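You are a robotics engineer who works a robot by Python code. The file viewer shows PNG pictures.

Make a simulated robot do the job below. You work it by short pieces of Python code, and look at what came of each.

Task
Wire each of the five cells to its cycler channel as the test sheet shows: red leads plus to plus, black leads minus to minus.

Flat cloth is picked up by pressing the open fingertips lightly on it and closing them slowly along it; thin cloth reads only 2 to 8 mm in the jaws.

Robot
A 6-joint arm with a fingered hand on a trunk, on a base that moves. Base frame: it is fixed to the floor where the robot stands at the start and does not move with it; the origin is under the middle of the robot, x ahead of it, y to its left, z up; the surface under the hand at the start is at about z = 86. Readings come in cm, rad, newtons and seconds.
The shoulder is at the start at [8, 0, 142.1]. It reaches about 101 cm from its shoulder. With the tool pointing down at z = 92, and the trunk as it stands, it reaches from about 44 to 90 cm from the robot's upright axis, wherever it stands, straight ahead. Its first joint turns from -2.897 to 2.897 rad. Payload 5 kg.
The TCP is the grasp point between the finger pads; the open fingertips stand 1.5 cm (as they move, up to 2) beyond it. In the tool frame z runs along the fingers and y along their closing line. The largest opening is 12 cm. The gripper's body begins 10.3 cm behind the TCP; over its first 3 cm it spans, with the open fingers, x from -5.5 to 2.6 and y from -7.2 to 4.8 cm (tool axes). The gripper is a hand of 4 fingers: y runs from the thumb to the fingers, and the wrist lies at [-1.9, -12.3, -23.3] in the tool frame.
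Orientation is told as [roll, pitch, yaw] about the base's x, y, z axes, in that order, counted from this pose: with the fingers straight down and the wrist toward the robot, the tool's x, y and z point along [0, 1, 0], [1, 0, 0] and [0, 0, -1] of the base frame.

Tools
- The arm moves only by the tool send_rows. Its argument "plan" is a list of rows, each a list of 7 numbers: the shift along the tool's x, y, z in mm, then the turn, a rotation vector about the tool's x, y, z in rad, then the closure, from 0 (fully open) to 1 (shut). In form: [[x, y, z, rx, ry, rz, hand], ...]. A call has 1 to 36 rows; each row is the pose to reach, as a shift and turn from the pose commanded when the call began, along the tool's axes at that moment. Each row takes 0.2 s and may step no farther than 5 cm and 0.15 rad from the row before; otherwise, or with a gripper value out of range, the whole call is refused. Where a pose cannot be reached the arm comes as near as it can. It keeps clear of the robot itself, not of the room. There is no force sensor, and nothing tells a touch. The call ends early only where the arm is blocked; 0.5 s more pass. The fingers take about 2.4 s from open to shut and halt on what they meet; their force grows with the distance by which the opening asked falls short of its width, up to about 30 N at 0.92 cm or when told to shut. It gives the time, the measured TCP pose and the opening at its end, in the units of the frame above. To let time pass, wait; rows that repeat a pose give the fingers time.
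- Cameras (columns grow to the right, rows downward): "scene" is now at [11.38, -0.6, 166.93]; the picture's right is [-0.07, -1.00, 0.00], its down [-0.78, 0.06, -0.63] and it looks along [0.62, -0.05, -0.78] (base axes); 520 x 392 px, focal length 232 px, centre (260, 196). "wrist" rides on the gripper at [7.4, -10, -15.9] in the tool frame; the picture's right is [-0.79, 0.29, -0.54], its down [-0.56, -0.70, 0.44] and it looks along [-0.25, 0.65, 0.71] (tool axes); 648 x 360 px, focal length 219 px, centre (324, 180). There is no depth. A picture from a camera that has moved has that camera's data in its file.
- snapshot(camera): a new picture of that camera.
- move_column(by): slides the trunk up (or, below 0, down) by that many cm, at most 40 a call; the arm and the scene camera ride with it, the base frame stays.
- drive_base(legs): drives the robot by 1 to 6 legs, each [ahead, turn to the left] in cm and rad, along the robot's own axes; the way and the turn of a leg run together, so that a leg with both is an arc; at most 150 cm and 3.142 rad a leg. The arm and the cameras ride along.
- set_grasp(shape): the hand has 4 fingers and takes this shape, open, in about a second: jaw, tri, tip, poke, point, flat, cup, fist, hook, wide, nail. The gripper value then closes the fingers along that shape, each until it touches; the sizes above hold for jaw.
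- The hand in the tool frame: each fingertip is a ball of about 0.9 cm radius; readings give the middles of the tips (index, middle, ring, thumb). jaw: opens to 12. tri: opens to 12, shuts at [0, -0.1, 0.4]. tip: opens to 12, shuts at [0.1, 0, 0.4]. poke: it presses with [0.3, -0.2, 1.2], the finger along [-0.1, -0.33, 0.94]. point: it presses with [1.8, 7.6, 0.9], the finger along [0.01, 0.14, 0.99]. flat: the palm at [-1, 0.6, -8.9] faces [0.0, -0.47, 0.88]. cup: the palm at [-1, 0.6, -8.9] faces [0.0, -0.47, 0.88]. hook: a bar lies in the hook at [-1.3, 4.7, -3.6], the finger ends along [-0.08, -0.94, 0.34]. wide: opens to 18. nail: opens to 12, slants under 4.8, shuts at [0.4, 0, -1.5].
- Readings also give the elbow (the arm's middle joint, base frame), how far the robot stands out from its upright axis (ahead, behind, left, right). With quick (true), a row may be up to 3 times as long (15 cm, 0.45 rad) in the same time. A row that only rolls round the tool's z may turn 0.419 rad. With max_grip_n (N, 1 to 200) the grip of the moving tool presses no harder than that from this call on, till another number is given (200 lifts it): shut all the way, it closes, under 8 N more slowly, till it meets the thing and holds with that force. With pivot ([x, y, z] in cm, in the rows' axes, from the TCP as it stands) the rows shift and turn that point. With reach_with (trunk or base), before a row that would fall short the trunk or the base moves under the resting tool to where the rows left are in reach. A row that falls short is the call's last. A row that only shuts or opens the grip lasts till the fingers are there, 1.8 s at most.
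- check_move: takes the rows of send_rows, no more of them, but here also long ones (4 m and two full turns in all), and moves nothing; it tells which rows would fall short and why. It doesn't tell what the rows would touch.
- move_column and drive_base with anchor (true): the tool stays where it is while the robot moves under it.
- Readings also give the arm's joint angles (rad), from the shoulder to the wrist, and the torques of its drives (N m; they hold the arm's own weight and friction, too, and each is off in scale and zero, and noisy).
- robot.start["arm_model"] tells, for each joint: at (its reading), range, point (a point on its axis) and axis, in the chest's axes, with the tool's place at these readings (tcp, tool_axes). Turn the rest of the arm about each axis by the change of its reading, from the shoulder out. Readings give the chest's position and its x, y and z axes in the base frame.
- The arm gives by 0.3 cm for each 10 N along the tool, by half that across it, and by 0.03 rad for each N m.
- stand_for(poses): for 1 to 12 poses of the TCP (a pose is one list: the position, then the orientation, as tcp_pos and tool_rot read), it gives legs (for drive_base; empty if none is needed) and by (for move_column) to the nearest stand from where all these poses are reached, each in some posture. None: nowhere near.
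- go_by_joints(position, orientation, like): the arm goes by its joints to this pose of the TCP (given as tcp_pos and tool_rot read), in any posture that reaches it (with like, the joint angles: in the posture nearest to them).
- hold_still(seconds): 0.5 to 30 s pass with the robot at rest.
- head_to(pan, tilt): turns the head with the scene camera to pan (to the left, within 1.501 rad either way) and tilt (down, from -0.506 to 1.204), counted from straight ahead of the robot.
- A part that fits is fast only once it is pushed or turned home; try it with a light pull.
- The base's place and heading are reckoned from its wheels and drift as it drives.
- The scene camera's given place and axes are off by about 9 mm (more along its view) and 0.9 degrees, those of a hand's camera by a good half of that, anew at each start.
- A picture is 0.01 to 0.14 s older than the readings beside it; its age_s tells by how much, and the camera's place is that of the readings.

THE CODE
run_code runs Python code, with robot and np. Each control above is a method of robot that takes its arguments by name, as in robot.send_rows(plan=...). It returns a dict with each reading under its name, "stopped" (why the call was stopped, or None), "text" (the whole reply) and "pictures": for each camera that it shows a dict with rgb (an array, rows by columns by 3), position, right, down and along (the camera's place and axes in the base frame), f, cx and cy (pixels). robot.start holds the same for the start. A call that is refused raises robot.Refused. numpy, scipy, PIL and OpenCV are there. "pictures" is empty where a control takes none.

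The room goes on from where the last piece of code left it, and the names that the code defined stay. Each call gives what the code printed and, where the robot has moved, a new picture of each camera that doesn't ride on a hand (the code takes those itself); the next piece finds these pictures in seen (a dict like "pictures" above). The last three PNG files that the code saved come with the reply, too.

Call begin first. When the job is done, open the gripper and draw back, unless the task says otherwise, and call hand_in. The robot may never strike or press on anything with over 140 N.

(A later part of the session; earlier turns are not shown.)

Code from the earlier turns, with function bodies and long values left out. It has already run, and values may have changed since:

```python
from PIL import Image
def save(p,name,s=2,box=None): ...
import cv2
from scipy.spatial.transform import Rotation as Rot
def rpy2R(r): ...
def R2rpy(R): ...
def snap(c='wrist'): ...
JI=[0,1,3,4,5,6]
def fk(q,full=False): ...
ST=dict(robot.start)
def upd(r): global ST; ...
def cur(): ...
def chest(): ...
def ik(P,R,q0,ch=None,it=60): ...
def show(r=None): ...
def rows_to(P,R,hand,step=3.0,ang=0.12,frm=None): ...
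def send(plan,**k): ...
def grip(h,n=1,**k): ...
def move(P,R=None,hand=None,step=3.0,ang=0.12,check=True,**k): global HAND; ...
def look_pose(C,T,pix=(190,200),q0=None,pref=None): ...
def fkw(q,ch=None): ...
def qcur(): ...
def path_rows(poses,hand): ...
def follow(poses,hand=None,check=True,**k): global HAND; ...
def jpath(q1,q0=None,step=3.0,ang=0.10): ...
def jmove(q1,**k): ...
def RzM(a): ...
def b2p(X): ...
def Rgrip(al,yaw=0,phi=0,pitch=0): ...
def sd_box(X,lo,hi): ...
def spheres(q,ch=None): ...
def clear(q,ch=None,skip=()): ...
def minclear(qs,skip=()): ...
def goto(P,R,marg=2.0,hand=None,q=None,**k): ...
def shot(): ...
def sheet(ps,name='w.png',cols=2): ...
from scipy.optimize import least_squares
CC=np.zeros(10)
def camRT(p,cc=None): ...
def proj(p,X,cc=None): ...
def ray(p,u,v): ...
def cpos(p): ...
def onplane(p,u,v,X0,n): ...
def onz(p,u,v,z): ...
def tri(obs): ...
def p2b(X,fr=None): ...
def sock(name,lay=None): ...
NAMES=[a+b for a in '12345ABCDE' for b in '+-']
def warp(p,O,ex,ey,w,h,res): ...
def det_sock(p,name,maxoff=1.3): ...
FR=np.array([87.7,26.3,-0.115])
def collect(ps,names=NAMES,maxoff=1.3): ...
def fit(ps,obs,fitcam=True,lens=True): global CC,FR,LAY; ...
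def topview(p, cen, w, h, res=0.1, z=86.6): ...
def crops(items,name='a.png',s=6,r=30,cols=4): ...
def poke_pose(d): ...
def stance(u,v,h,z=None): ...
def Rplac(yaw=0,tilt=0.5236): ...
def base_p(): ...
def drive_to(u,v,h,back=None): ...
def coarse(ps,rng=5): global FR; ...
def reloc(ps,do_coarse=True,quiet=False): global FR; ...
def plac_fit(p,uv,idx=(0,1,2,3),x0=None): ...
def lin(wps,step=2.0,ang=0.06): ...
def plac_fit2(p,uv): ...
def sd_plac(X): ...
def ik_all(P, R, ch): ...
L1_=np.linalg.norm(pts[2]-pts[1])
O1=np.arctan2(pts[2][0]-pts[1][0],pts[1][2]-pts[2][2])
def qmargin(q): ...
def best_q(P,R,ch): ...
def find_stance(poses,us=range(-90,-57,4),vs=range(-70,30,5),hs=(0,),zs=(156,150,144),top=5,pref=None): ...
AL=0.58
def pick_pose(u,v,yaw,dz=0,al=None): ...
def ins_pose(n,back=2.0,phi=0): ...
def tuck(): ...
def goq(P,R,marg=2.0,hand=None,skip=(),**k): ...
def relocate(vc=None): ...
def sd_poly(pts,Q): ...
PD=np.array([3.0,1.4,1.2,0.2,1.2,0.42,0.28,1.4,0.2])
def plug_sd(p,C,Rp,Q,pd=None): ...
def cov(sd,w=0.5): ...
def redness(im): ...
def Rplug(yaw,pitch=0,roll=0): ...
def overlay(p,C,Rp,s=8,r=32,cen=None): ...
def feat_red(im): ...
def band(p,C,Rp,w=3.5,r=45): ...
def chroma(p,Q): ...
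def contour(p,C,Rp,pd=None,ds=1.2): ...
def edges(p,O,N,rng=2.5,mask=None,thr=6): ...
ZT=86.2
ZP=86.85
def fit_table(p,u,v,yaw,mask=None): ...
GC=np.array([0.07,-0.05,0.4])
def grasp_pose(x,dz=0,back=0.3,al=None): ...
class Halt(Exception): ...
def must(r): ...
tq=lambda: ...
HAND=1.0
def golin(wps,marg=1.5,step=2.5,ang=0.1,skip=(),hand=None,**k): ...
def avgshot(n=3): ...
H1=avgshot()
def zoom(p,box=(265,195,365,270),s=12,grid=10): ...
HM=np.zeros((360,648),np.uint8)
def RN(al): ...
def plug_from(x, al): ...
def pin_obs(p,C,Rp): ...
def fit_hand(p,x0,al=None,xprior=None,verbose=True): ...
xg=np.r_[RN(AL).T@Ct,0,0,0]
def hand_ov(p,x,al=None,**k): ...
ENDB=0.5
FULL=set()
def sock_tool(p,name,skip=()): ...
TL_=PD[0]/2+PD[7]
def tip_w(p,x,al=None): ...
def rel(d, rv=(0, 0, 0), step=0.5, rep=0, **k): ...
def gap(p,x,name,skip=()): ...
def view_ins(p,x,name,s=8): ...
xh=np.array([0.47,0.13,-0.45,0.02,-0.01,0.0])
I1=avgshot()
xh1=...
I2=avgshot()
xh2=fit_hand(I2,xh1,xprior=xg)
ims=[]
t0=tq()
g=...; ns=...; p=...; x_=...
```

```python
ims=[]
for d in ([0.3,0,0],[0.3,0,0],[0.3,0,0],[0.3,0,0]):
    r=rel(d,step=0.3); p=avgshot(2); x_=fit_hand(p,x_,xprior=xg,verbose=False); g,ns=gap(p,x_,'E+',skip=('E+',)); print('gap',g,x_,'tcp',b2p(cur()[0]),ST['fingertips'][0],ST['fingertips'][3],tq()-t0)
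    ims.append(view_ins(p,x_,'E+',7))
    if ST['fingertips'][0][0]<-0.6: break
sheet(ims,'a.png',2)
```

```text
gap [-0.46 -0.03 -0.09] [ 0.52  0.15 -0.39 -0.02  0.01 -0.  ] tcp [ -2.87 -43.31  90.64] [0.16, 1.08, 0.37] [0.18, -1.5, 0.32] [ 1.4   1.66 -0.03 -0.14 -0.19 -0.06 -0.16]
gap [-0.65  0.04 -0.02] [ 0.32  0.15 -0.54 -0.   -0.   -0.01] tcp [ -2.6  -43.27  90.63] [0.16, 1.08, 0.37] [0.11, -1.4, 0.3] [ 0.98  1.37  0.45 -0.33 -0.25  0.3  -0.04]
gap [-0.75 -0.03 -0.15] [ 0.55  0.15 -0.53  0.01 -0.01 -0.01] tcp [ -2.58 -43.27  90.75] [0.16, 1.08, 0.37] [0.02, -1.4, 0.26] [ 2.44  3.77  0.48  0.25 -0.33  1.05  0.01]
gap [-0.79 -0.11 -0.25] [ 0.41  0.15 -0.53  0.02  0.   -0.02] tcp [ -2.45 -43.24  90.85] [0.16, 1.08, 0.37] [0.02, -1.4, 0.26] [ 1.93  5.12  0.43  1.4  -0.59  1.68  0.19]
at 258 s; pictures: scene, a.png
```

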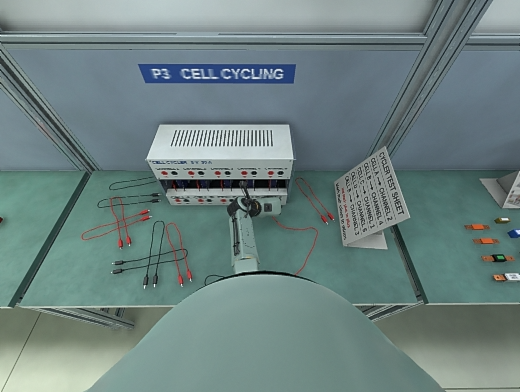

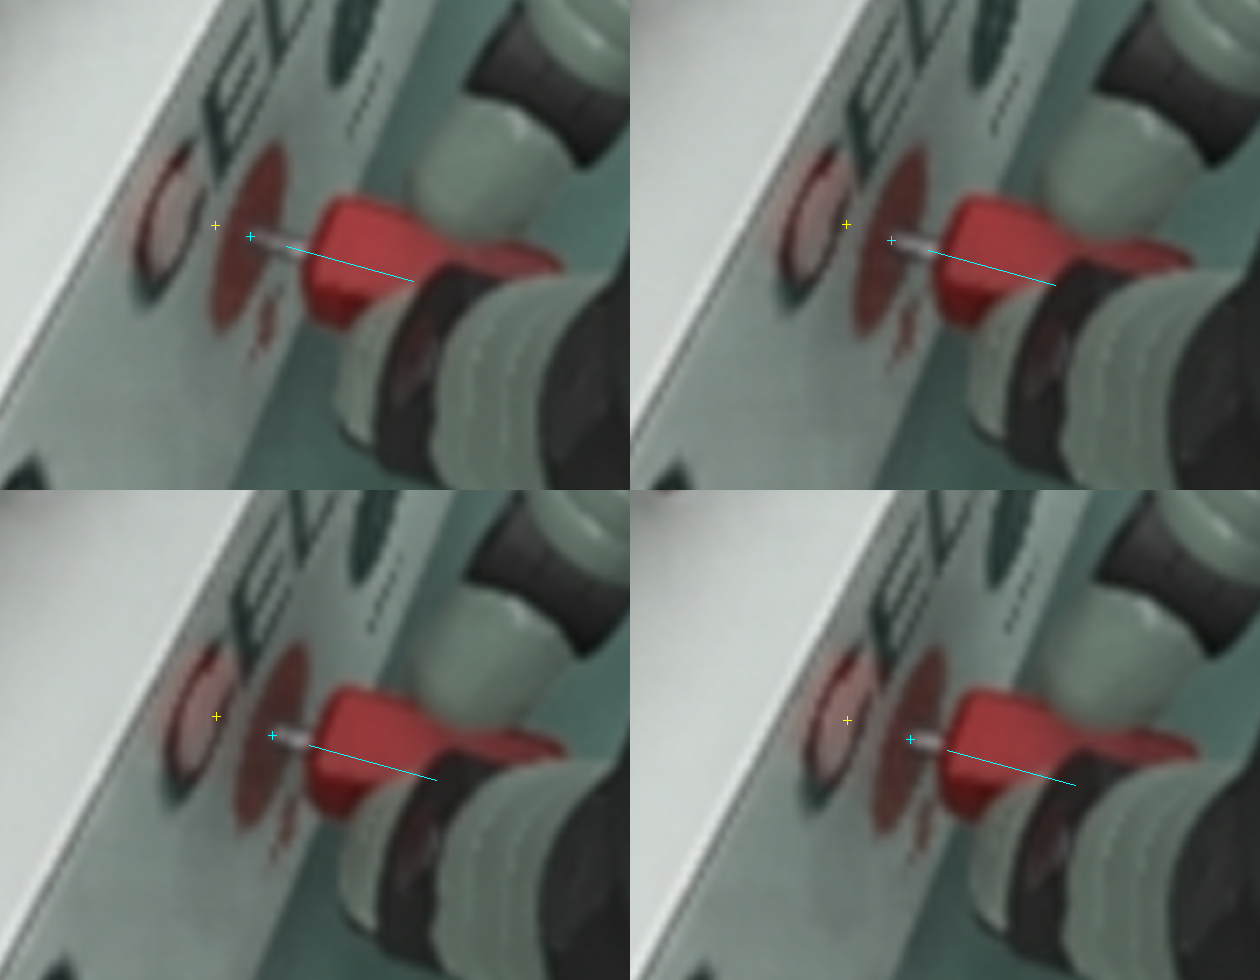

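```python
def jacT():
    c,C=chest(); q=np.array(ST['joint angles']); p,R,pts,axs,_=fk(q,True)
    return np.array([np.cross(a,p-o)/100 for a,o in zip(axs,pts)])@C.T@RzM(FR[2])
def force(t0):
    J=jacT(); d=(tq()-t0)[JI]; w=1/np.array([1.2,2.0,1.2,0.25,0.25,0.15])
    return np.linalg.solve((J.T*w**2)@J+np.eye(3)/100,(J.T*w**2)@d)
print(jacT(),force(t0))
ims=[]
for d in ([0.3,0,-0.05],[0.3,0,-0.05],[0.3,0,-0.05],[0.3,0,0]):
    r=rel(d,step=0.3); p=avgshot(2); x_=fit_hand(p,x_,xprior=xg,verbose=False); g,ns=gap(p,x_,'E+',skip=('E+',)); F=force(t0); print('gap',g,x_,'tcp',b2p(cur()[0]),ST['fingertips'][0],ST['fingertips'][3],F)
    ims.append(view_ins(p,x_,'E+',7))
    if ST['fingertips'][0][0]<-0.6 or abs(F[0])>18: break
sheet(ims,'a.png',2)
```

```text
[[-0.05 -0.63  0.  ]
 [ 0.64  0.09  0.62]
 [ 0.27  0.04  0.45]
 [-0.05  0.16 -0.14]
 [ 0.21  0.14  0.07]
 [ 0.03 -0.02  0.03]] [10.87 -3.21 -2.92]
gap [-1.16 -0.04 -0.18] [ 0.38  0.07 -0.39 -0.    0.01 -0.02] tcp [ -2.05 -43.24  90.69] [0.16, 1.08, 0.37] [0.09, -1.35, 0.37] [ 8.51 -3.15 -2.11]
gap [-1.54 -0.15 -0.37] [ 0.57  0.09 -0.47  0.02 -0.06  0.03] tcp [ -1.96 -43.25  90.74] [0.16, 1.08, 0.37] [0.09, -1.35, 0.37] [12.1  -3.46 -5.22]
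gap [-1.53 -0.24 -0.35] [ 0.36  0.14 -0.32  0.06 -0.03  0.18] tcp [ -1.72 -43.26  90.76] [0.16, 1.08, 0.37] [-0.23, -1.44, 0.37] [15.83 -3.92 -6.06]
gap [-1.49 -0.33 -0.43] [ 0.42  0.15 -0.36  0.07 -0.02  0.19] tcp [ -1.81 -43.3   90.84] [0.16, 1.08, 0.37] [-0.23, -1.44, 0.37] [19.59 -4.15 -6.72]
at 263 s; pictures: scene, a.png
```

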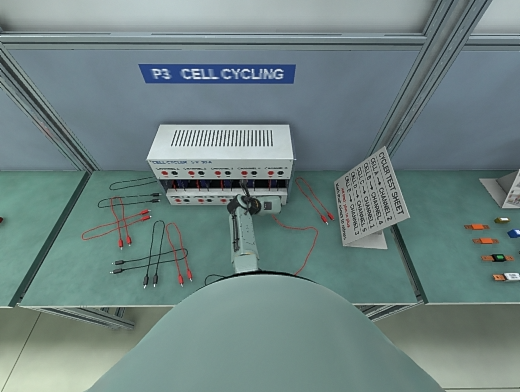

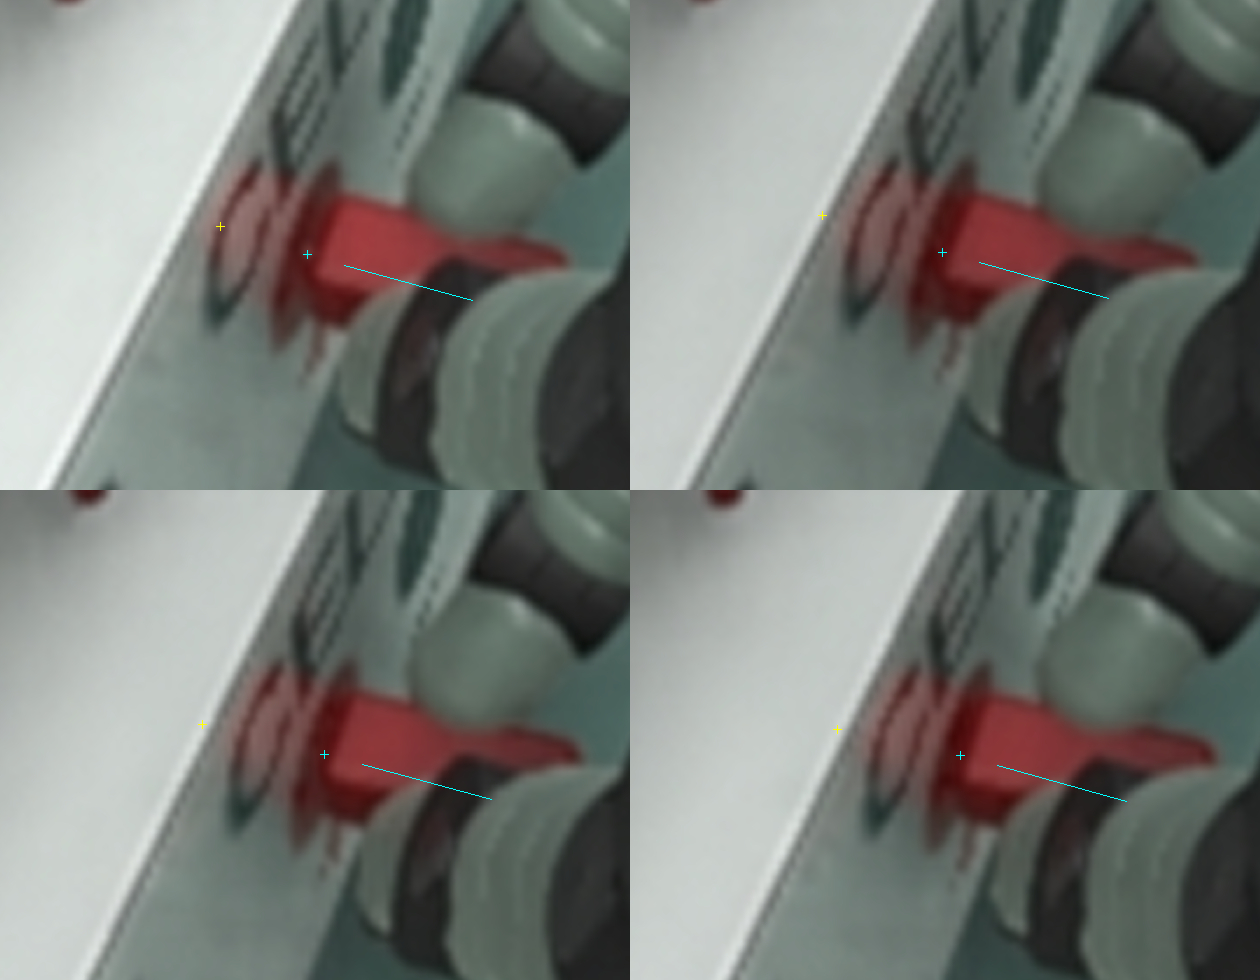

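```python
ims=[]
for d in ([-0.8,0,0],[-0.6,0,0],[-0.4,0,0]):
    rel(d,step=0.4); p=avgshot(1); print('tcp',b2p(cur()[0]),ST['fingertips'][0],ST['fingertips'][3],force(t0)); ims.append(view_ins(p,x_,'E+',7))
    if force(t0)[0]<-2.5: break
HAND=0.82; grip(0.82,2); print(ST['finger_gap'])
rel([-1.5,0,2.5],step=0.8); rel([-4,0,1],step=1.5); p=avgshot(2); ims.append(cv2.resize(p['rgb'][160:265,210:345],(630,490),interpolation=cv2.INTER_CUBIC))
sheet(ims,'a.png',2); save(p,'w.png',2); FULL.add('E+')
```

```text
tcp [ -1.96 -43.27  90.9 ] [0.16, 1.08, 0.37] [-0.09, -1.45, 0.29] [ 7.32 -2.56 -5.91]
tcp [ -1.98 -43.26  90.71] [0.16, 1.08, 0.37] [-0.09, -1.45, 0.29] [-0.99 -1.9  -4.99]
tcp [ -1.92 -43.2   90.69] [0.16, 1.08, 0.37] [-0.01, -1.44, 0.24] [-5.67 -2.16 -4.39]
2.31
at 271 s; pictures: scene, a.png, w.png
```

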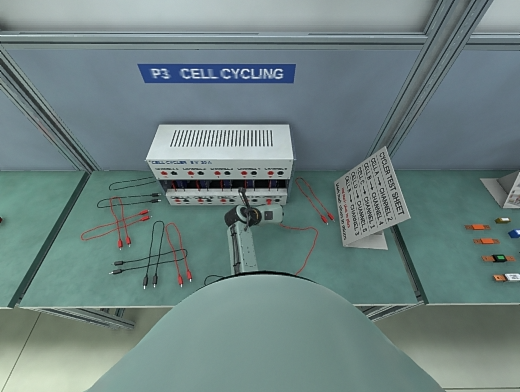

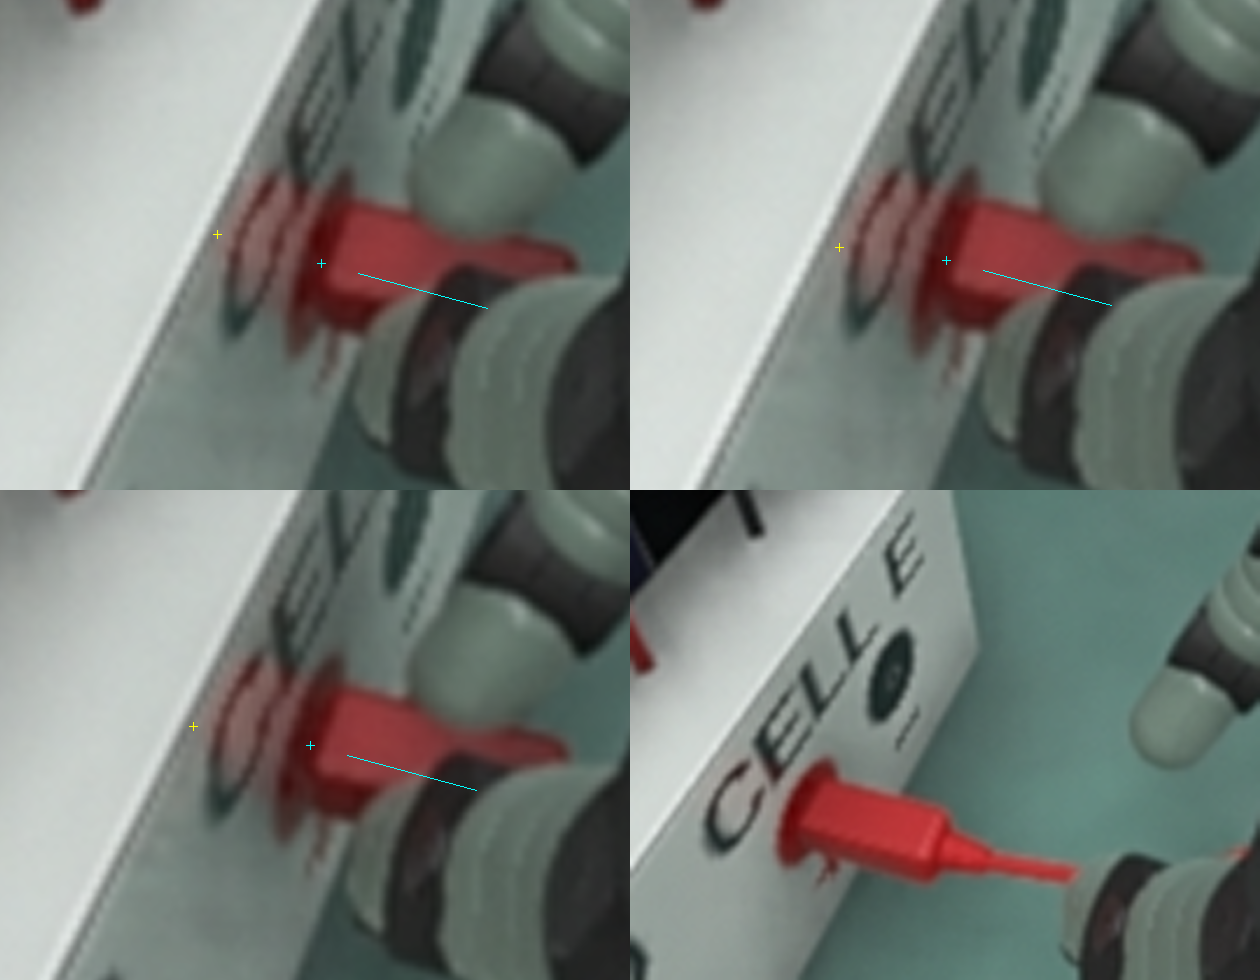

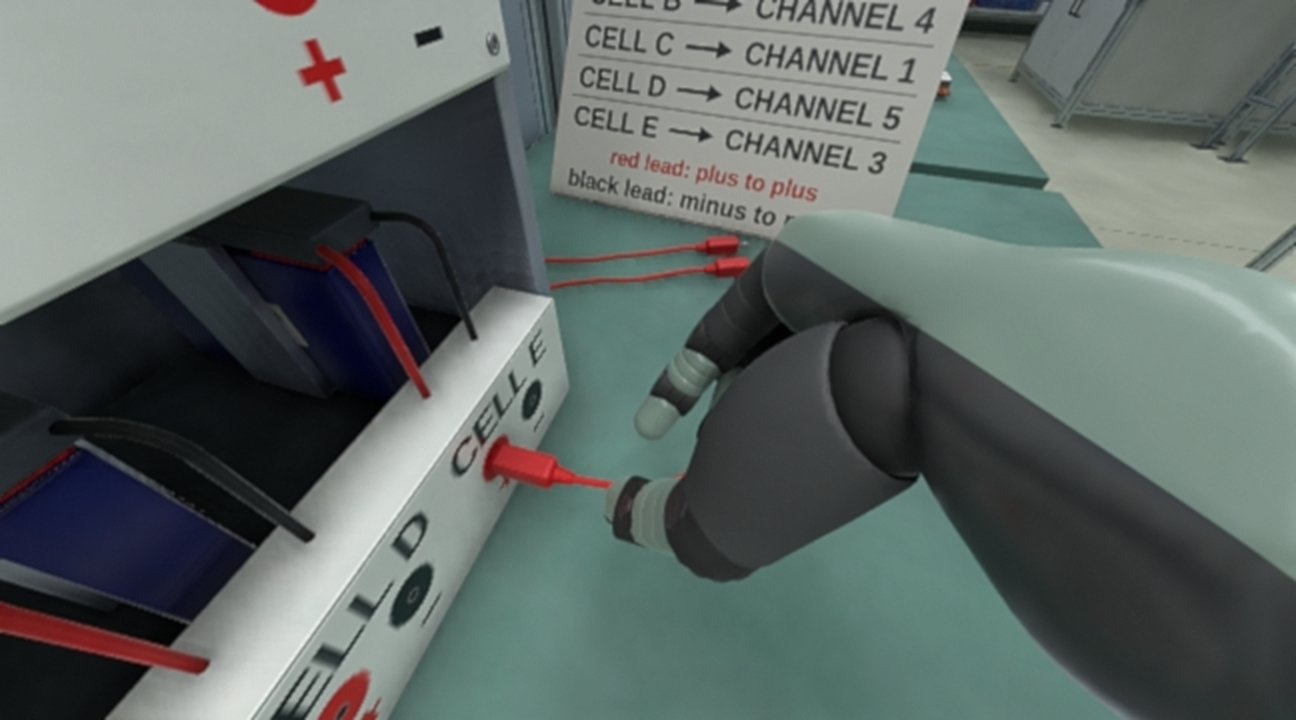

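```python
HANDM=np.zeros((360,648),np.uint8)
cv2.fillPoly(HANDM,[np.array([[297,262],[297,235],[310,215],[318,190],[345,155],[380,115],[405,98],[470,112],[648,128],[648,360],[540,360],[490,305],[455,255],[400,290],[370,305],[335,290]])],1)
def ortho(ps,u0,u1,v0,v1,res=0.1,z=86.5):
    us=np.arange(u1,u0,-res); vs=np.arange(v1,v0,-res); V,U=np.meshgrid(vs,us); X=p2b(np.stack([U,V,np.full_like(U,z)],-1))
    out=np.zeros(U.shape+(3,),np.uint8); best=np.zeros(U.shape)
    for p in ps:
        R,t,f=camRT(p)[:3]; uv=proj(p,X).astype(np.float32); d=X-t; dep=d@R[:,2]; h,w=p['rgb'].shape[:2]
        ok=(dep>1)&(uv[...,0]>1)&(uv[...,0]<w-2)&(uv[...,1]>1)&(uv[...,1]<h-2)
        if w==648: ok&=cv2.remap(HANDM,uv[...,0],uv[...,1],cv2.INTER_NEAREST)==0
        L=np.linalg.norm(d,axis=-1); sc=np.where(ok,(d[...,2]/L)**2/L,0); im=cv2.remap(p['rgb'],uv[...,0],uv[...,1],cv2.INTER_CUBIC)
        m=sc>best; out[m]=im[m]; best[m]=sc[m]
    for u in range(int(np.ceil(u0/10))*10,int(u1),10):
        y=int((u1-u)/res); cv2.putText(out,str(u),(2,y+4),0,0.45,(255,255,0))
        for v in range(int(np.ceil(v0/10))*10,int(v1),10): cv2.drawMarker(out,(int((v1-v)/res),y),(255,255,0),0,5,1)
    for v in range(int(np.ceil(v0/10))*10,int(v1),10): cv2.putText(out,str(v),(int((v1-v)/res)-12,14),0,0.45,(255,255,0))
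    return out
def seat(p,name,show_=False):
    S,_=sock_tool(p,name); x=np.zeros(6)
    def W(y): return S+RzM(FR[2])@(y[:3]+[-PD[0]/2-0.03,0,0]),Rplug(y[3],y[4],y[5])
    for rng in (4,3,2):
        O,N=contour(p,*W(x)); a=proj(p,S); keep=np.linalg.norm(O-a,axis=1)>0.8*np.linalg.norm(proj(p,W(x)[0])-a)
        E=edges(p,O[keep],N[keep],rng=rng,mask=HANDM)
        if len(E)<6: return None
        x=least_squares(lambda y:np.r_[plug_sd(p,*W(y),E)[0]/0.4,y/[0.7,.04,.04,.03,.03,.2]],x,x_scale=0.1,loss='soft_l1').x
    return x,len(E),overlay(p,*W(x),s=6,r=35)
x,n,im=seat(p,'E+'); print(x,n); Image.fromarray(im).save('b.png')
def topshot(u,v,z=112,yaw=1.2,marg=4):
    # tool leaning back so that the free half of the picture looks straight down
    R=Rgrip(0.15,yaw,0.25); golin([(p2b([u,v,z]),R)],marg=marg); return shot()
rel([-6,0,8],step=2.5)
M=[topshot(-12,-55,108,0.9),topshot(-22,-68,108,1.3),topshot(-25,-48,108,1.3)]
Image.fromarray(ortho(M,-48,22,-95,-15,0.08)).save('a.png')
```

```text
[-0.14 -0.04  0.01  0.01  0.   -0.03] 34
at 282 s; pictures: scene, b.png, a.png
```

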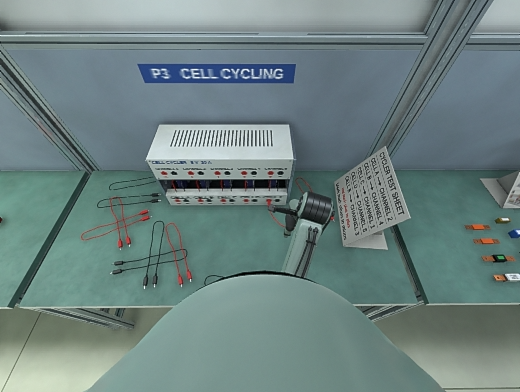

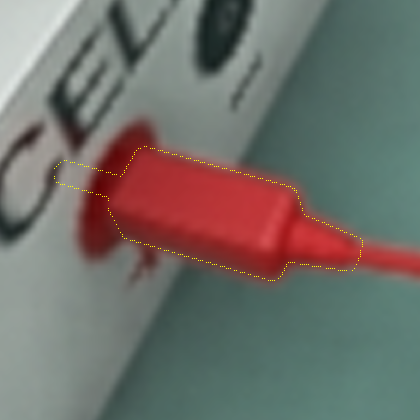

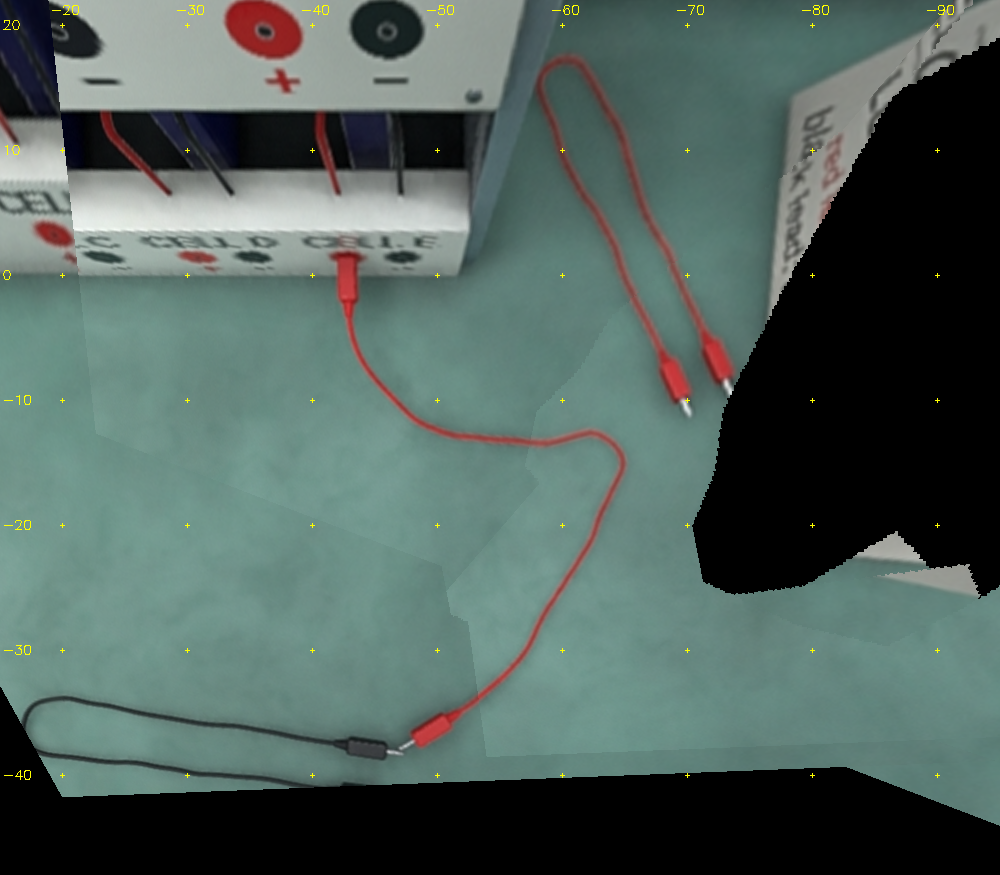

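```python
def find_plug(p,u,v,yaw,col,rng=2.0,ar=0.45):
    res=0.06; n=int((rng+3.5)/res)*2+1; best=(-9,None)
    def box(x0,x1,w):
        k=np.zeros((int(2.2/res)*2+1,int(3.1/res)*2+1),np.float32); X,Y=np.meshgrid((np.arange(k.shape[1])-k.shape[1]//2)*res,(np.arange(k.shape[0])-k.shape[0]//2)*res)
        k[(X>x0)&(X<x1)&(np.abs(Y)<w)]=1; return k
    body=box(-1.4,1.4,0.6); ring=box(-1.9,2.1,1.3)-box(-2.5,1.65,0.9); ring[ring<0]=0; rel_=box(-2.7,-1.6,0.25); pin=box(1.8,2.8,0.15)
    for a in np.arange(-ar,ar+.01,0.05):
        Rp=Rplug(yaw+a); im=warp(p,p2b([u,v,ZP]),Rp[:,0],-Rp[:,1],n,n,res).astype(np.float32); G=np.median(im[...,1]); valid=im.sum(-1)>0
        f=np.clip((im[...,0]-im[...,1])/50,0,1) if col=='r' else np.clip((0.8*G-im[...,1])/(0.25*G),0,1)*(im[...,0]<im[...,1]+15)*valid
        gray=np.clip(1-(im[...,1]-im[...,0])/25,0,1)*(im[...,0]<im[...,1]+15)
        sc=cv2.filter2D(f.astype(np.float32),-1,body/body.sum()-ring/ring.sum()+0.3*rel_/rel_.sum())+0.25*cv2.filter2D((gray*(1-f)).astype(np.float32),-1,pin/pin.sum())
        X,Y=np.meshgrid((np.arange(n)-n//2)*res,(np.arange(n)-n//2)*res); sc=np.where(np.hypot(X,Y)<rng,sc-0.03*(X*X+Y*Y)/rng,-9)
        i=np.unravel_index(sc.argmax(),sc.shape)
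        if sc[i]>best[0]: c=b2p(p2b([u,v,ZP])+Rp[:,0]*X[i]-Rp[:,1]*Y[i]); best=(sc[i],np.array([c[0],c[1],yaw+a]))
    x,nE,e=fit_table(p,*best[1],mask=HANDM)
    print('plug',x,'score',round(float(best[0]),2),'edges',nE,round(e,2))
    if best[0]<0.6 or nE<18 or e>0.4 or np.linalg.norm(x[:2]-best[1][:2])>0.45: 
        Image.fromarray(overlay(p,p2b([x[0],x[1],ZP]),Rplug(x[2]),s=5,r=70)).save('a.png'); raise Halt('plug not found well %s'%best[1])
    return x
def gpose(x,dz=0,back=0.3,al=None,rev=False,look=0):
    R=Rgrip(AL if al is None else al,x[2]+(np.pi if rev else 0)); f=Rplug(x[2]+(np.pi if rev else 0))[:,0]
    return p2b([x[0],x[1],ZT+0.9+dz])-Rplug(x[2])[:,0]*back-f*look-R@GC,R
def travel(P,R,z=99,marg=1.0,step=2.5):
    P0,R0c=cur(); w=[]
    if P0[2]<z-0.5: w.append((np.r_[P0[:2],z],R0c))
    dy=(Rot.from_matrix(R@R0c.T)).magnitude()
    q0=np.array(ST['joint angles']); q1=best_q(P,R,chest())
    if q1 is None: raise Halt('out of reach')
    Pt=np.r_[P[:2],max(z,P[2])]
    if dy>2.0:   # make sure that the turn goes the way the last joint allows
        qm=(q0+q1)/2; Rm=fkw(qm)[1]; w.append(((np.r_[P0[:2],max(z,P0[2])]+Pt)/2,Rm))
    w.append((Pt,R))
    if P[2]<z: w.append((P,R))
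    return golin(w,marg=marg,step=step)
def locate(u,v,yaw,col,al=None,rev=False,z=99,rng=2.0):
    global HAND
    HAND=0.83; x=np.array([u,v,yaw])
    travel(*gpose(x,4.5,0,al,rev,look=5.5),z=z); p=avgshot(2); x=find_plug(p,*x,col,rng=rng)
    return x,p
def take(x,al=None,rev=False,back=0.3,lift=6,h=0.83):
    global HAND,XG
    HAND=h; g=lambda dz:gpose(x,dz,back,al,rev)
    golin([g(3.2),g(1.2)],marg=0,step=1.5); 
    must(follow(lin([g(-0.05)],step=0.5),check=False)); p1=shot()
    HAND=1.0; grip(1.0,3,max_grip_n=30); p2=shot(); g1=ST['finger_gap']
    P8,R8=p1['tcp']; XG=np.r_[RN(AL).T@R8.T@(p2b([x[0],x[1],ZP])-P8),0,0,0]
    must(follow(lin([g(1.5)],step=0.5)+[g(d) for d in np.arange(3,lift+.1,1.5)],check=False)); p3=shot()
    print('gap',g1,ST['finger_gap'],'XG',XG[:3],ST['fingertips'][0],ST['fingertips'][3])
    C=p2b([x[0],x[1],ZP]); LASTPICK[:]=[overlay(p1,C,Rplug(x[2]),s=4,r=45,cen=(310,228))]+[zoom(p,(265,183,355,273),4,0) for p in (p2,p3)]
    sheet(LASTPICK,'b.png',3)
    if not 0.55<ST['finger_gap']<1.5: raise Halt('grip doubtful')
    return p3
LASTPICK=[]
ch=chest()
for P,R in [gpose([-8.4,-69,-2.72],0,0,0.3,True),gpose([-20,-50,2.3],0,0,0.3,True),gpose([-20,-50,2.3]),gpose([-24,-45,2.0],0,0,0.3,True),gpose([-24,-45,2.0]),ins_pose('D+')]:
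    q=best_q(P,R,ch); print(q,round(qmargin(q),2),clear(q))
x2,p=locate(-8.4,-69,-2.72,'r',al=0.3,rev=True); Image.fromarray(overlay(p,p2b([x2[0],x2[1],ZP]),Rplug(x2[2]),s=5,r=60)).save('a.png')
```

```text
[ 0.48  0.33  0.    1.08 -0.27 -0.74  0.9 ] 1.65 {'table': (-0.0, 'tip'), 'cycler': (10.0, 'cam'), 'wall': (26.3, 'fing'), 'plac': (3.3, 'hand')}
[-0.07  0.3   0.    1.13 -0.61 -1.78  2.55] 0.9 {'table': (-0.0, 'tip'), 'cycler': (8.5, 'cam'), 'wall': (28.5, 'cam'), 'plac': (21.8, 'fing')}
[ 0.58  0.67  0.    0.37  0.77 -1.47 -1.38] 0.04 {'table': (-0.0, 'tip'), 'cycler': (10.2, 'hand'), 'wall': (30.1, 'hand'), 'plac': (9.0, 'fore')}
[-0.14  0.31  0.    1.1  -0.45 -1.96  2.89] 0.18 {'table': (-0.0, 'tip'), 'cycler': (11.1, 'fore'), 'wall': (31.1, 'fore'), 'plac': (28.1, 'fing')}
[ 0.6   0.21  0.    1.15  0.84 -1.5  -0.97] 2.01 {'table': (-0.0, 'tip'), 'cycler': (15.8, 'hand'), 'wall': (35.8, 'hand'), 'plac': (14.7, 'fore')}
[-0.37  0.41  0.    0.93 -0.87 -1.21  2.39] 1.44 {'table': (2.7, 'tip'), 'cycler': (0.9, 'tip'), 'wall': (20.9, 'tip'), 'plac': (38.6, 'fing')}
plug [ -8.63 -68.97  -2.71] score 1.45 edges 51 0.11
at 286 s; pictures: scene, a.png
```

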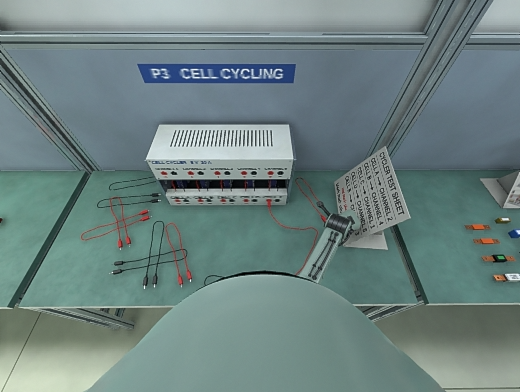

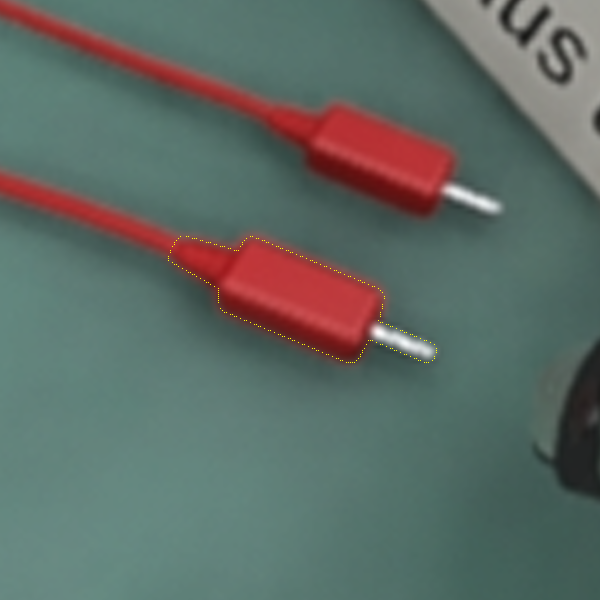

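```python
def put(x,al=None,rev=False,back=0.3,z=94,via=()):
    global HAND
    P,R=gpose(x,0.15,back,al,rev)
    golin(list(via)+[(np.r_[P[:2],z],R),(P+[0,0,1.2],R)],marg=0.3,step=2,ang=0.08)
    must(follow(lin([(P,R)],step=0.5),check=False)); HAND=0.83; grip(0.83,2)
    must(follow(lin([(P+[0,0,2],R),(P+[0,0,4.5],R)],step=1.2),check=False))
take(x2,al=0.3,rev=True,back=0)
put([-22,-42,2.15],al=0.3,rev=True,back=0,via=[gpose([-17,-62,-3.2],6,0,0.3,True)])
p=shot(); x2=find_plug(p,-22,-42,2.15,'r') if False else None
save(p,'w.png',1.5)
```

```text
gap 0.87 1.01 XG [ 0.3  -0.07 -0.57] [0.27, 1.2, 0.53] [0.0, -1.51, 0.29]
Traceback (most recent call last):
  File "code59", line 9, in <module>
    put([-22,-42,2.15],al=0.3,rev=True,back=0,via=[gpose([-17,-62,-3.2],6,0,0.3,True)])
    ~~~^^^^^^^^^^^^^^^^^^^^^^^^^^^^^^^^^^^^^^^^^^^^^^^^^^^^^^^^^^^^^^^^^^^^^^^^^^^^^^^^
  File "code59", line 5, in put
    golin(list(via)+[(np.r_[P[:2],z],R),(P+[0,0,1.2],R)],marg=0.3,step=2,ang=0.08)
    ~~~~~^^^^^^^^^^^^^^^^^^^^^^^^^^^^^^^^^^^^^^^^^^^^^^^^^^^^^^^^^^^^^^^^^^^^^^^^^
  File "code49", line 6, in golin
    if np.abs(Q[:,5]).max()>2.0 or np.abs(Q[:,6]).max()>2.99 or np.abs(Q[:,4]).max()>2.85 or (len(Q)>1 and np.abs(np.diff(Q,axis=0)).max()>0.9): raise Halt('joint limits %s'%Q[[0,len(Q)//2,-1]])
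                                                                                                                                                 ^^^^^^^^^^^^^^^^^^^^^^^^^^^^^^^^^^^^^^^^^^^^^^^^^
Halt: joint limits [[ 0.45  0.24  0.    1.38 -0.29 -0.98  0.92]
 [-0.    0.13  0.    1.54 -0.71 -1.69  2.03]
 [-0.22  0.32  0.    1.14 -0.49 -1.97  2.8 ]]
at 293 s; pictures: scene, b.png
```

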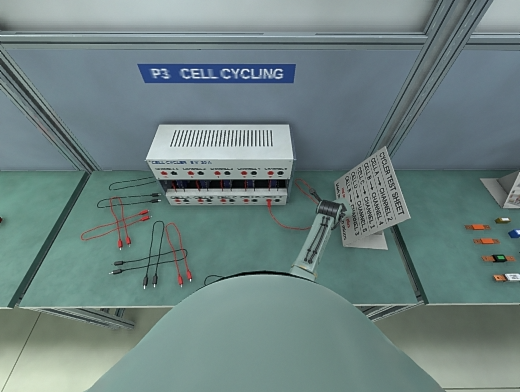

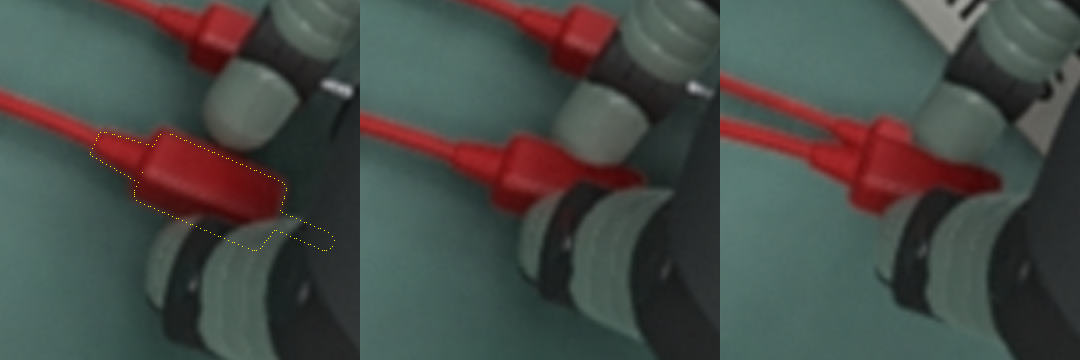

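```python
for a in [gpose([-24,-44,2.35],4.5,0,0.3,True),gpose([-24,-44,2.35]),gpose([-24,-44,2.35],4.5,0,look=5.5)]:
    q=best_q(*a,chest()); print(q,round(qmargin(q),2))
put([-24,-44,2.35],al=0.3,rev=True,back=0,z=92,via=[gpose([-17,-62,-3.2],5,0,0.3,True)])
x2,p=locate(-24,-44,2.35,'r',z=97); Image.fromarray(overlay(p,p2b([x2[0],x2[1],ZP]),Rplug(x2[2]),s=5,r=60)).save('a.png'); save(p,'w.png',1.5)
```

```text
[-0.22  0.17  0.    1.44 -0.61 -1.99  2.52] 0.07
[ 0.51  0.37  0.    0.91  0.77 -1.64 -1.2 ] 1.41
[ 0.54  0.49  0.    0.86  0.77 -1.7  -1.17] 1.23
Traceback (most recent call last):
  File "code60", line 5, in <module>
    x2,p=locate(-24,-44,2.35,'r',z=97); Image.fromarray(overlay(p,p2b([x2[0],x2[1],ZP]),Rplug(x2[2]),s=5,r=60)).save('a.png'); save(p,'w.png',1.5)
         ~~~~~~^^^^^^^^^^^^^^^^^^^^^^^
  File "code58", line 39, in locate
    travel(*gpose(x,4.5,0,al,rev,look=5.5),z=z); p=avgshot(2); x=find_plug(p,*x,col,rng=rng)
    ~~~~~~^^^^^^^^^^^^^^^^^^^^^^^^^^^^^^^^^^^^^
  File "code58", line 35, in travel
    return golin(w,marg=marg,step=step)
  File "code49", line 6, in golin
    if np.abs(Q[:,5]).max()>2.0 or np.abs(Q[:,6]).max()>2.99 or np.abs(Q[:,4]).max()>2.85 or (len(Q)>1 and np.abs(np.diff(Q,axis=0)).max()>0.9): raise Halt('joint limits %s'%Q[[0,len(Q)//2,-1]])
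                                                                                                                                                 ^^^^^^^^^^^^^^^^^^^^^^^^^^^^^^^^^^^^^^^^^^^^^^^^^
Halt: joint limits [[-0.22  0.16  0.    1.53 -0.64 -2.06  2.47]
 [ 0.28  0.43  0.    1.25  0.06 -2.02  0.49]
 [ 0.54  0.49  0.    0.86  0.77 -1.7  -1.17]]
at 302 s; pictures: scene
```

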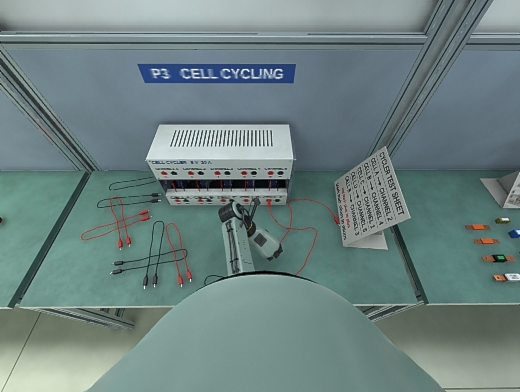

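```python
def solve_pos(P,q,ch=None):
    c,C=ch if ch is not None else chest(); Pc=C.T@(np.array(P)-c); q=q.copy()
    for k in range(40):
        p,R,pts,axs,_=fk(q,True); e=Pc-p
        if np.linalg.norm(e)<0.01: break
        J=np.array([np.cross(a,p-o) for a,o in zip(axs[:3],pts[:3])]).T; dq=J.T@np.linalg.solve(J@J.T+2*np.eye(3),e)
        dq*=min(1,0.3/np.abs(dq).max()); q[[0,1,3]]+=dq; q[3]=np.clip(q[3],0.2,2.5)
    return q,np.linalg.norm(e)
def clipq(P,R):
    q=best_q(P,R,chest())
    if q is None: raise Halt('out of reach')
    if abs(q[5])>1.96: q[5]=np.sign(q[5])*1.96; q,_=solve_pos(P,q)
    return q
def mixed(Ps,qa,qb,step):
    Ps=np.array(Ps); s=np.r_[0,np.cumsum(np.linalg.norm(np.diff(Ps,axis=0),axis=1)+1e-6)]
    n=int(max(1,np.ceil(s[-1]/step),np.ceil(np.abs(qb-qa)[4:].sum()/0.13))); out=[]; q=qa.copy()
    for k in range(1,n+1):
        t=k/n; P=np.array([np.interp(t*s[-1],s,Ps[:,i]) for i in range(3)]); q=qa+(qb-qa)*t; q,e=solve_pos(P,q)
        if e>0.5: raise Halt('path out of reach')
        out.append(q)
    return out
def densify(qs,q0):
    out=[]
    for q in qs:
        a,b=fkw(q0),fkw(q); n=int(np.ceil(max(np.linalg.norm(a[0]-b[0])/4,Rot.from_matrix(a[1].T@b[1]).magnitude()/0.12,1e-6)))
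        out+=[q0+(q-q0)*k/n for k in range(1,n+1)]; q0=q
    return out
def travel(P,R,z=99,marg=1.0,step=2.5,via=(),dry=False):
    P=np.array(P,float); P0,Rc=cur(); q0=qcur(); q1=best_q(P,R,chest())
    if q1 is None: raise Halt('out of reach')
    if abs(q1[5])>2.0 or abs(q1[6])>2.99: raise Halt('goal beyond joint limits %s'%q1)
    Pa=np.r_[P0[:2],max(z,P0[2])]; Pb=np.r_[P[:2],max(z,P[2])]; qa=clipq(Pa,Rc) if Pa[2]>P0[2]+0.3 else q0; qb=clipq(Pb,R) if Pb[2]>P[2]+0.3 else q1
    A=mixed([P0,Pa],q0,qa,step) if qa is not q0 else []; B=mixed([Pa]+[p2b(v) for v in via]+[Pb],qa,qb,step); Cq=mixed([Pb,P],qb,q1,step) if qb is not q1 else []
    qs=densify(A+B+Cq,q0); o=minclear(qs); ob=minclear(B)
    exs=min(8+L1_*np.sin(q[1]+O1)*np.cos(q[0]) for q in qs)
    if dry: print(o,ob,exs,len(qs)); return
    if min(v[0] for v in o.values())<marg or ob['table'][0]<min(3,z-ZT-3) or min(v[0] for k,v in ob.items() if k!='table')<2: raise Halt('too near %s %s'%(o,ob))
    return must(follow([fkw(q) for q in qs[:-1]]+[(P,R)]))
x2,p=locate(-24,-44,2.35,'r',z=97); Image.fromarray(overlay(p,p2b([x2[0],x2[1],ZP]),Rplug(x2[2]),s=5,r=60)).save('a.png'); save(p,'w.png',1.5)
```

```text
plug [-23.87 -44.22   2.4 ] score 1.4 edges 48 0.25
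at 312 s; pictures: scene, a.png, w.png
```

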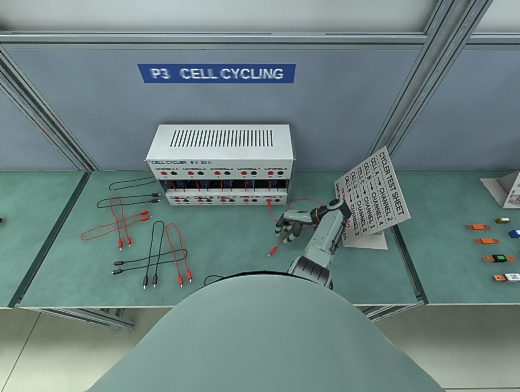

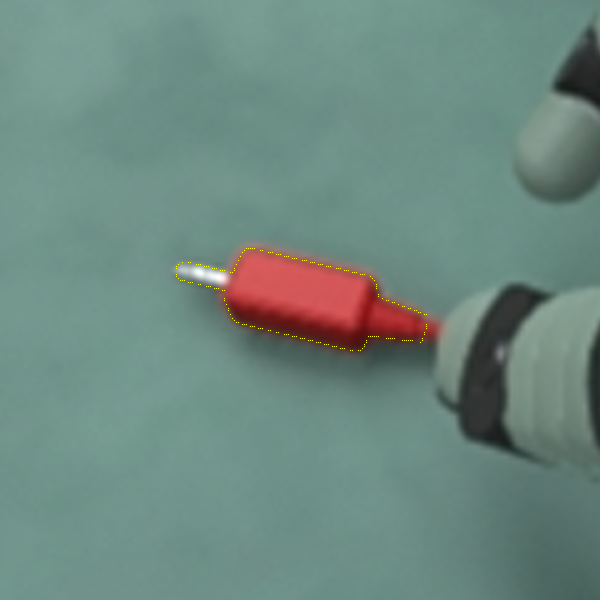

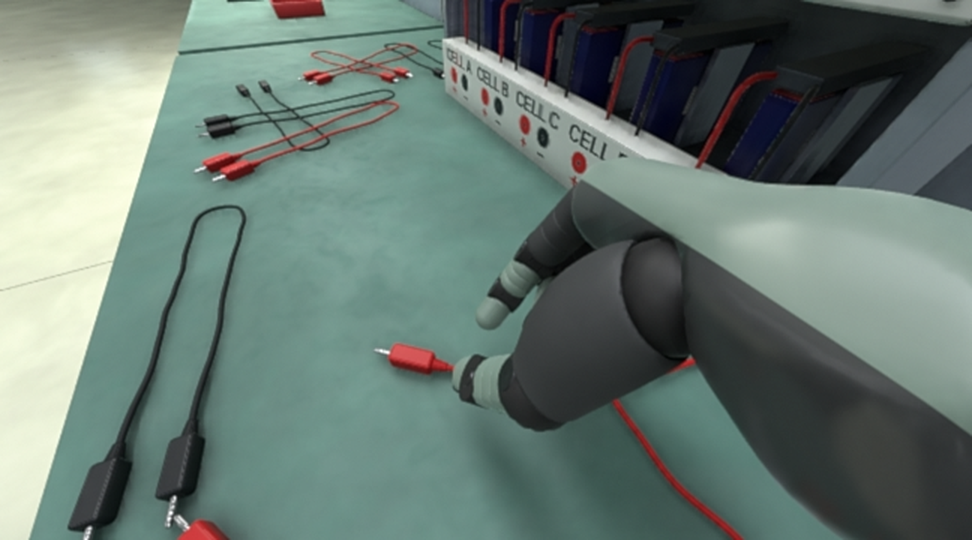

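```python
def fit_hand(p,x0,al=None,xprior=None,verbose=True,pin=True,sp=0.06):
    al=AL if al is None else al; P,R=p['tcp']; N=RN(al); ft=np.array(p['st']['fingertips']); ti,tt=N.T@ft[0],N.T@ft[3]; mid=(ti+tt)/2
    yaw_f=np.arctan2(ti[0]-tt[0],tt[1]-ti[1]); xp=x0 if xprior is None else xprior; x=x0.copy()
    def W(y):
        c,Rt=plug_from(y,al); return P+R@c,R@Rt
    for rng in (4,3,2,2):
        E=edges(p,*contour(p,*W(x)),rng=rng,mask=HM); pts,end=pin_obs(p,*W(x)) if pin else (np.zeros((0,2)),None)
        def res(y):
            C,Rp=W(y); o=[plug_sd(p,C,Rp,E)[0]/0.6] if len(E) else []
            a=proj(p,C+Rp[:,0]*PD[0]/2); b=proj(p,C+Rp[:,0]*(PD[0]/2+PD[7])); t=(b-a)/np.linalg.norm(b-a); n=np.array([-t[1],t[0]])
            o.append((pts-a)@n/0.7)
            if end is not None: o.append([((end-b)@t-ENDB)/0.9])
            ax=Rot.from_euler('ZYX',y[3:6]).as_matrix()[:,0]; at=y[:3]+ax*(mid[0]-y[0])
            o.append([(at[1]-mid[1])/0.08,(at[2]-xp[2]-0.03)/0.07,(y[0]-xp[0])/0.4,(y[3]-0.5*yaw_f)/0.045,(y[4]-xp[4])/sp,y[5]/0.08])
            return np.concatenate(o)
        s=least_squares(res,x,x_scale=0.1,loss='soft_l1'); x=s.x
    if verbose:
      with np.printoptions(precision=3): print('  inhand',x,'nE',len(E),len(pts),'rms',np.sqrt((s.fun**2).mean()).round(2),'yaw_f',round(yaw_f,3),'mid',mid)
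    return x
def approach(name,z=None,via=(),phi=0,far=5.0):
    global XH,IMS
    S=sock(name); R=Rgrip(AL,0,phi); c,Rt=plug_from(XG,AL); P=p2b(S-[far,0,0])-R@(c+Rt[:,0]*TL_)
    travel(P,R,z=(max(94,S[2]) if z is None else z),via=via,step=2.0)
    p=avgshot(2); XH=fit_hand(p,XG.copy(),xprior=XG); g,ns=gap(p,XH,name); print('far',g,ns); IMS=[hand_ov(p,XH,s=6,r=35)]
    return p,g
def vi(p,name): return cv2.resize(view_ins(p,XH,name,6),(540,420))
def align(name,p,g,off=(0,0)):
    global XH
    T,Rp=tip_w(p,XH); ax=RzM(FR[2]).T@Rp[:,0]; rv=np.cross(ax,[1,0,0]); rv=rv*(np.linalg.norm(rv)>0.07)*0.8
    arm=RzM(FR[2]).T@(T-p['tcp'][0]); o=np.r_[0,off]
    must(rel(g+o-[1.2,0,0]-np.cross(rv,arm),rv,step=1.2)); p=avgshot(2); XH=fit_hand(p,XH,xprior=XG); g,ns=gap(p,XH,name); print('near',g,ns)
    if np.linalg.norm((g+o)[1:])>0.25:
        must(rel(g+o-[1.0,0,0])); p=avgshot(2); XH=fit_hand(p,XH,xprior=XG); g,ns=gap(p,XH,name); print('near',g)
    IMS.append(vi(p,name)); return p,g+o
def push(name,g):
    global XH,T0
    T0=tq(); tot=0.5; must(rel(np.r_[g[0]*0.5,g[1:]])); must(rel([g[0]*0.5+0.5,0,0],step=0.3)); ok=False
    for k in range(10):
        p=avgshot(1); XH=fit_hand(p,XH,xprior=XG,verbose=False,pin=False); gg,_=gap(p,XH,name,skip=(name,)); F=force(T0)
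        dep=-gg[0]; print('  push %.1f depth %.2f'%(tot,dep),gg[1:],'tcp',b2p(cur()[0]),'F',F.round(0),'ang',XH[3:5])
        if k in (0,2): IMS.append(vi(p,name))
        if dep<0.3 and F[0]>8 or np.abs(XH[3:5]-XG[3:5]).max()>0.35: print('MISS'); break
        if F[0]>16.5: ok=dep>1.15; break
        rel([0.4,0,-0.03 if tot>1 else 0],step=0.3); tot+=0.4
    IMS.append(vi(p,name)); return ok,tot
def release(name,back=None):
    global HAND
    F=force(T0); rel([-max(0,F[0]-4)/11.5,0,0],step=0.4); HAND=0.83; grip(0.83,2)
    rel([-0.9,0,2.4],step=0.8); rel([-4.5,0,1],step=1.5); p=avgshot(2); FULL.add(name); s=seat(p,name)
    if s: print('seat',s[0],s[1]); IMS.append(s[2])
    return p
def ims_out(name='a.png',h=300):
    a=[cv2.resize(i,(int(i.shape[1]*h/i.shape[0]),h),interpolation=cv2.INTER_AREA) for i in IMS]; rows=[np.hstack(a[i:i+3]) for i in range(0,len(a),3)]
    w=max(r.shape[1] for r in rows); Image.fromarray(np.vstack([np.pad(r,((0,0),(0,w-r.shape[1]),(0,0))) for r in rows])).save(name)
def insert(name,**k):
    try:
        p,g=approach(name,**k); p,g=align(name,p,g); ok,tot=push(name,g)
        if ok: release(name)
        else: print('NOT SEATED, still holding; pushed',tot)
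    finally: ims_out()
    return ok
take(x2); insert('D+',via=[[-22,-34,94]])
```

```text
gap 1.01 1.03 XG [ 0.71  0.05 -0.69] [0.24, 1.39, 0.47] [0.08, -1.29, 0.36]
  inhand [ 0.438  0.003 -0.637  0.006 -0.003  0.008] nE 18 9 rms 0.29 yaw_f 0.065 mid [ 0.336  0.06  -0.175]
far [ 5.31  0.09 -0.16] ['C-', 'D+', 'D-', 'E-']
  inhand [ 0.609 -0.017 -0.615  0.02  -0.022  0.005] nE 18 8 rms 0.28 yaw_f 0.065 mid [ 0.336  0.06  -0.175]
near [ 1.13 -0.01 -0.01] ['C-', 'D+', 'D-']
  push 0.5 depth 0.37 [ 0.07 -0.  ] tcp [ -3.03 -32.49  90.71] F [ 4. -1. -2.] ang [ 0.05 -0.01]
  push 0.9 depth 0.70 [0.09 0.16] tcp [ -2.68 -32.5   90.65] F [ 4.  0. -1.] ang [ 0.04 -0.  ]
  push 1.3 depth 0.72 [0.1  0.14] tcp [ -2.54 -32.47  90.69] F [ 9. -0. -2.] ang [0.05 0.01]
  push 1.7 depth 0.83 [0.05 0.03] tcp [ -2.42 -32.39  90.73] F [14. -0. -1.] ang [0.06 0.  ]
  push 2.1 depth 0.91 [0.05 0.08] tcp [ -2.17 -32.56  90.75] F [16. -2. -3.] ang [0.07 0.  ]
  push 2.5 depth 0.90 [-0.07 -0.03] tcp [ -1.99 -32.43  90.76] F [19. -1. -3.] ang [ 0.11 -0.03]
NOT SEATED, still holding; pushed 2.5
at 339 s; pictures: scene, b.png, a.png
```

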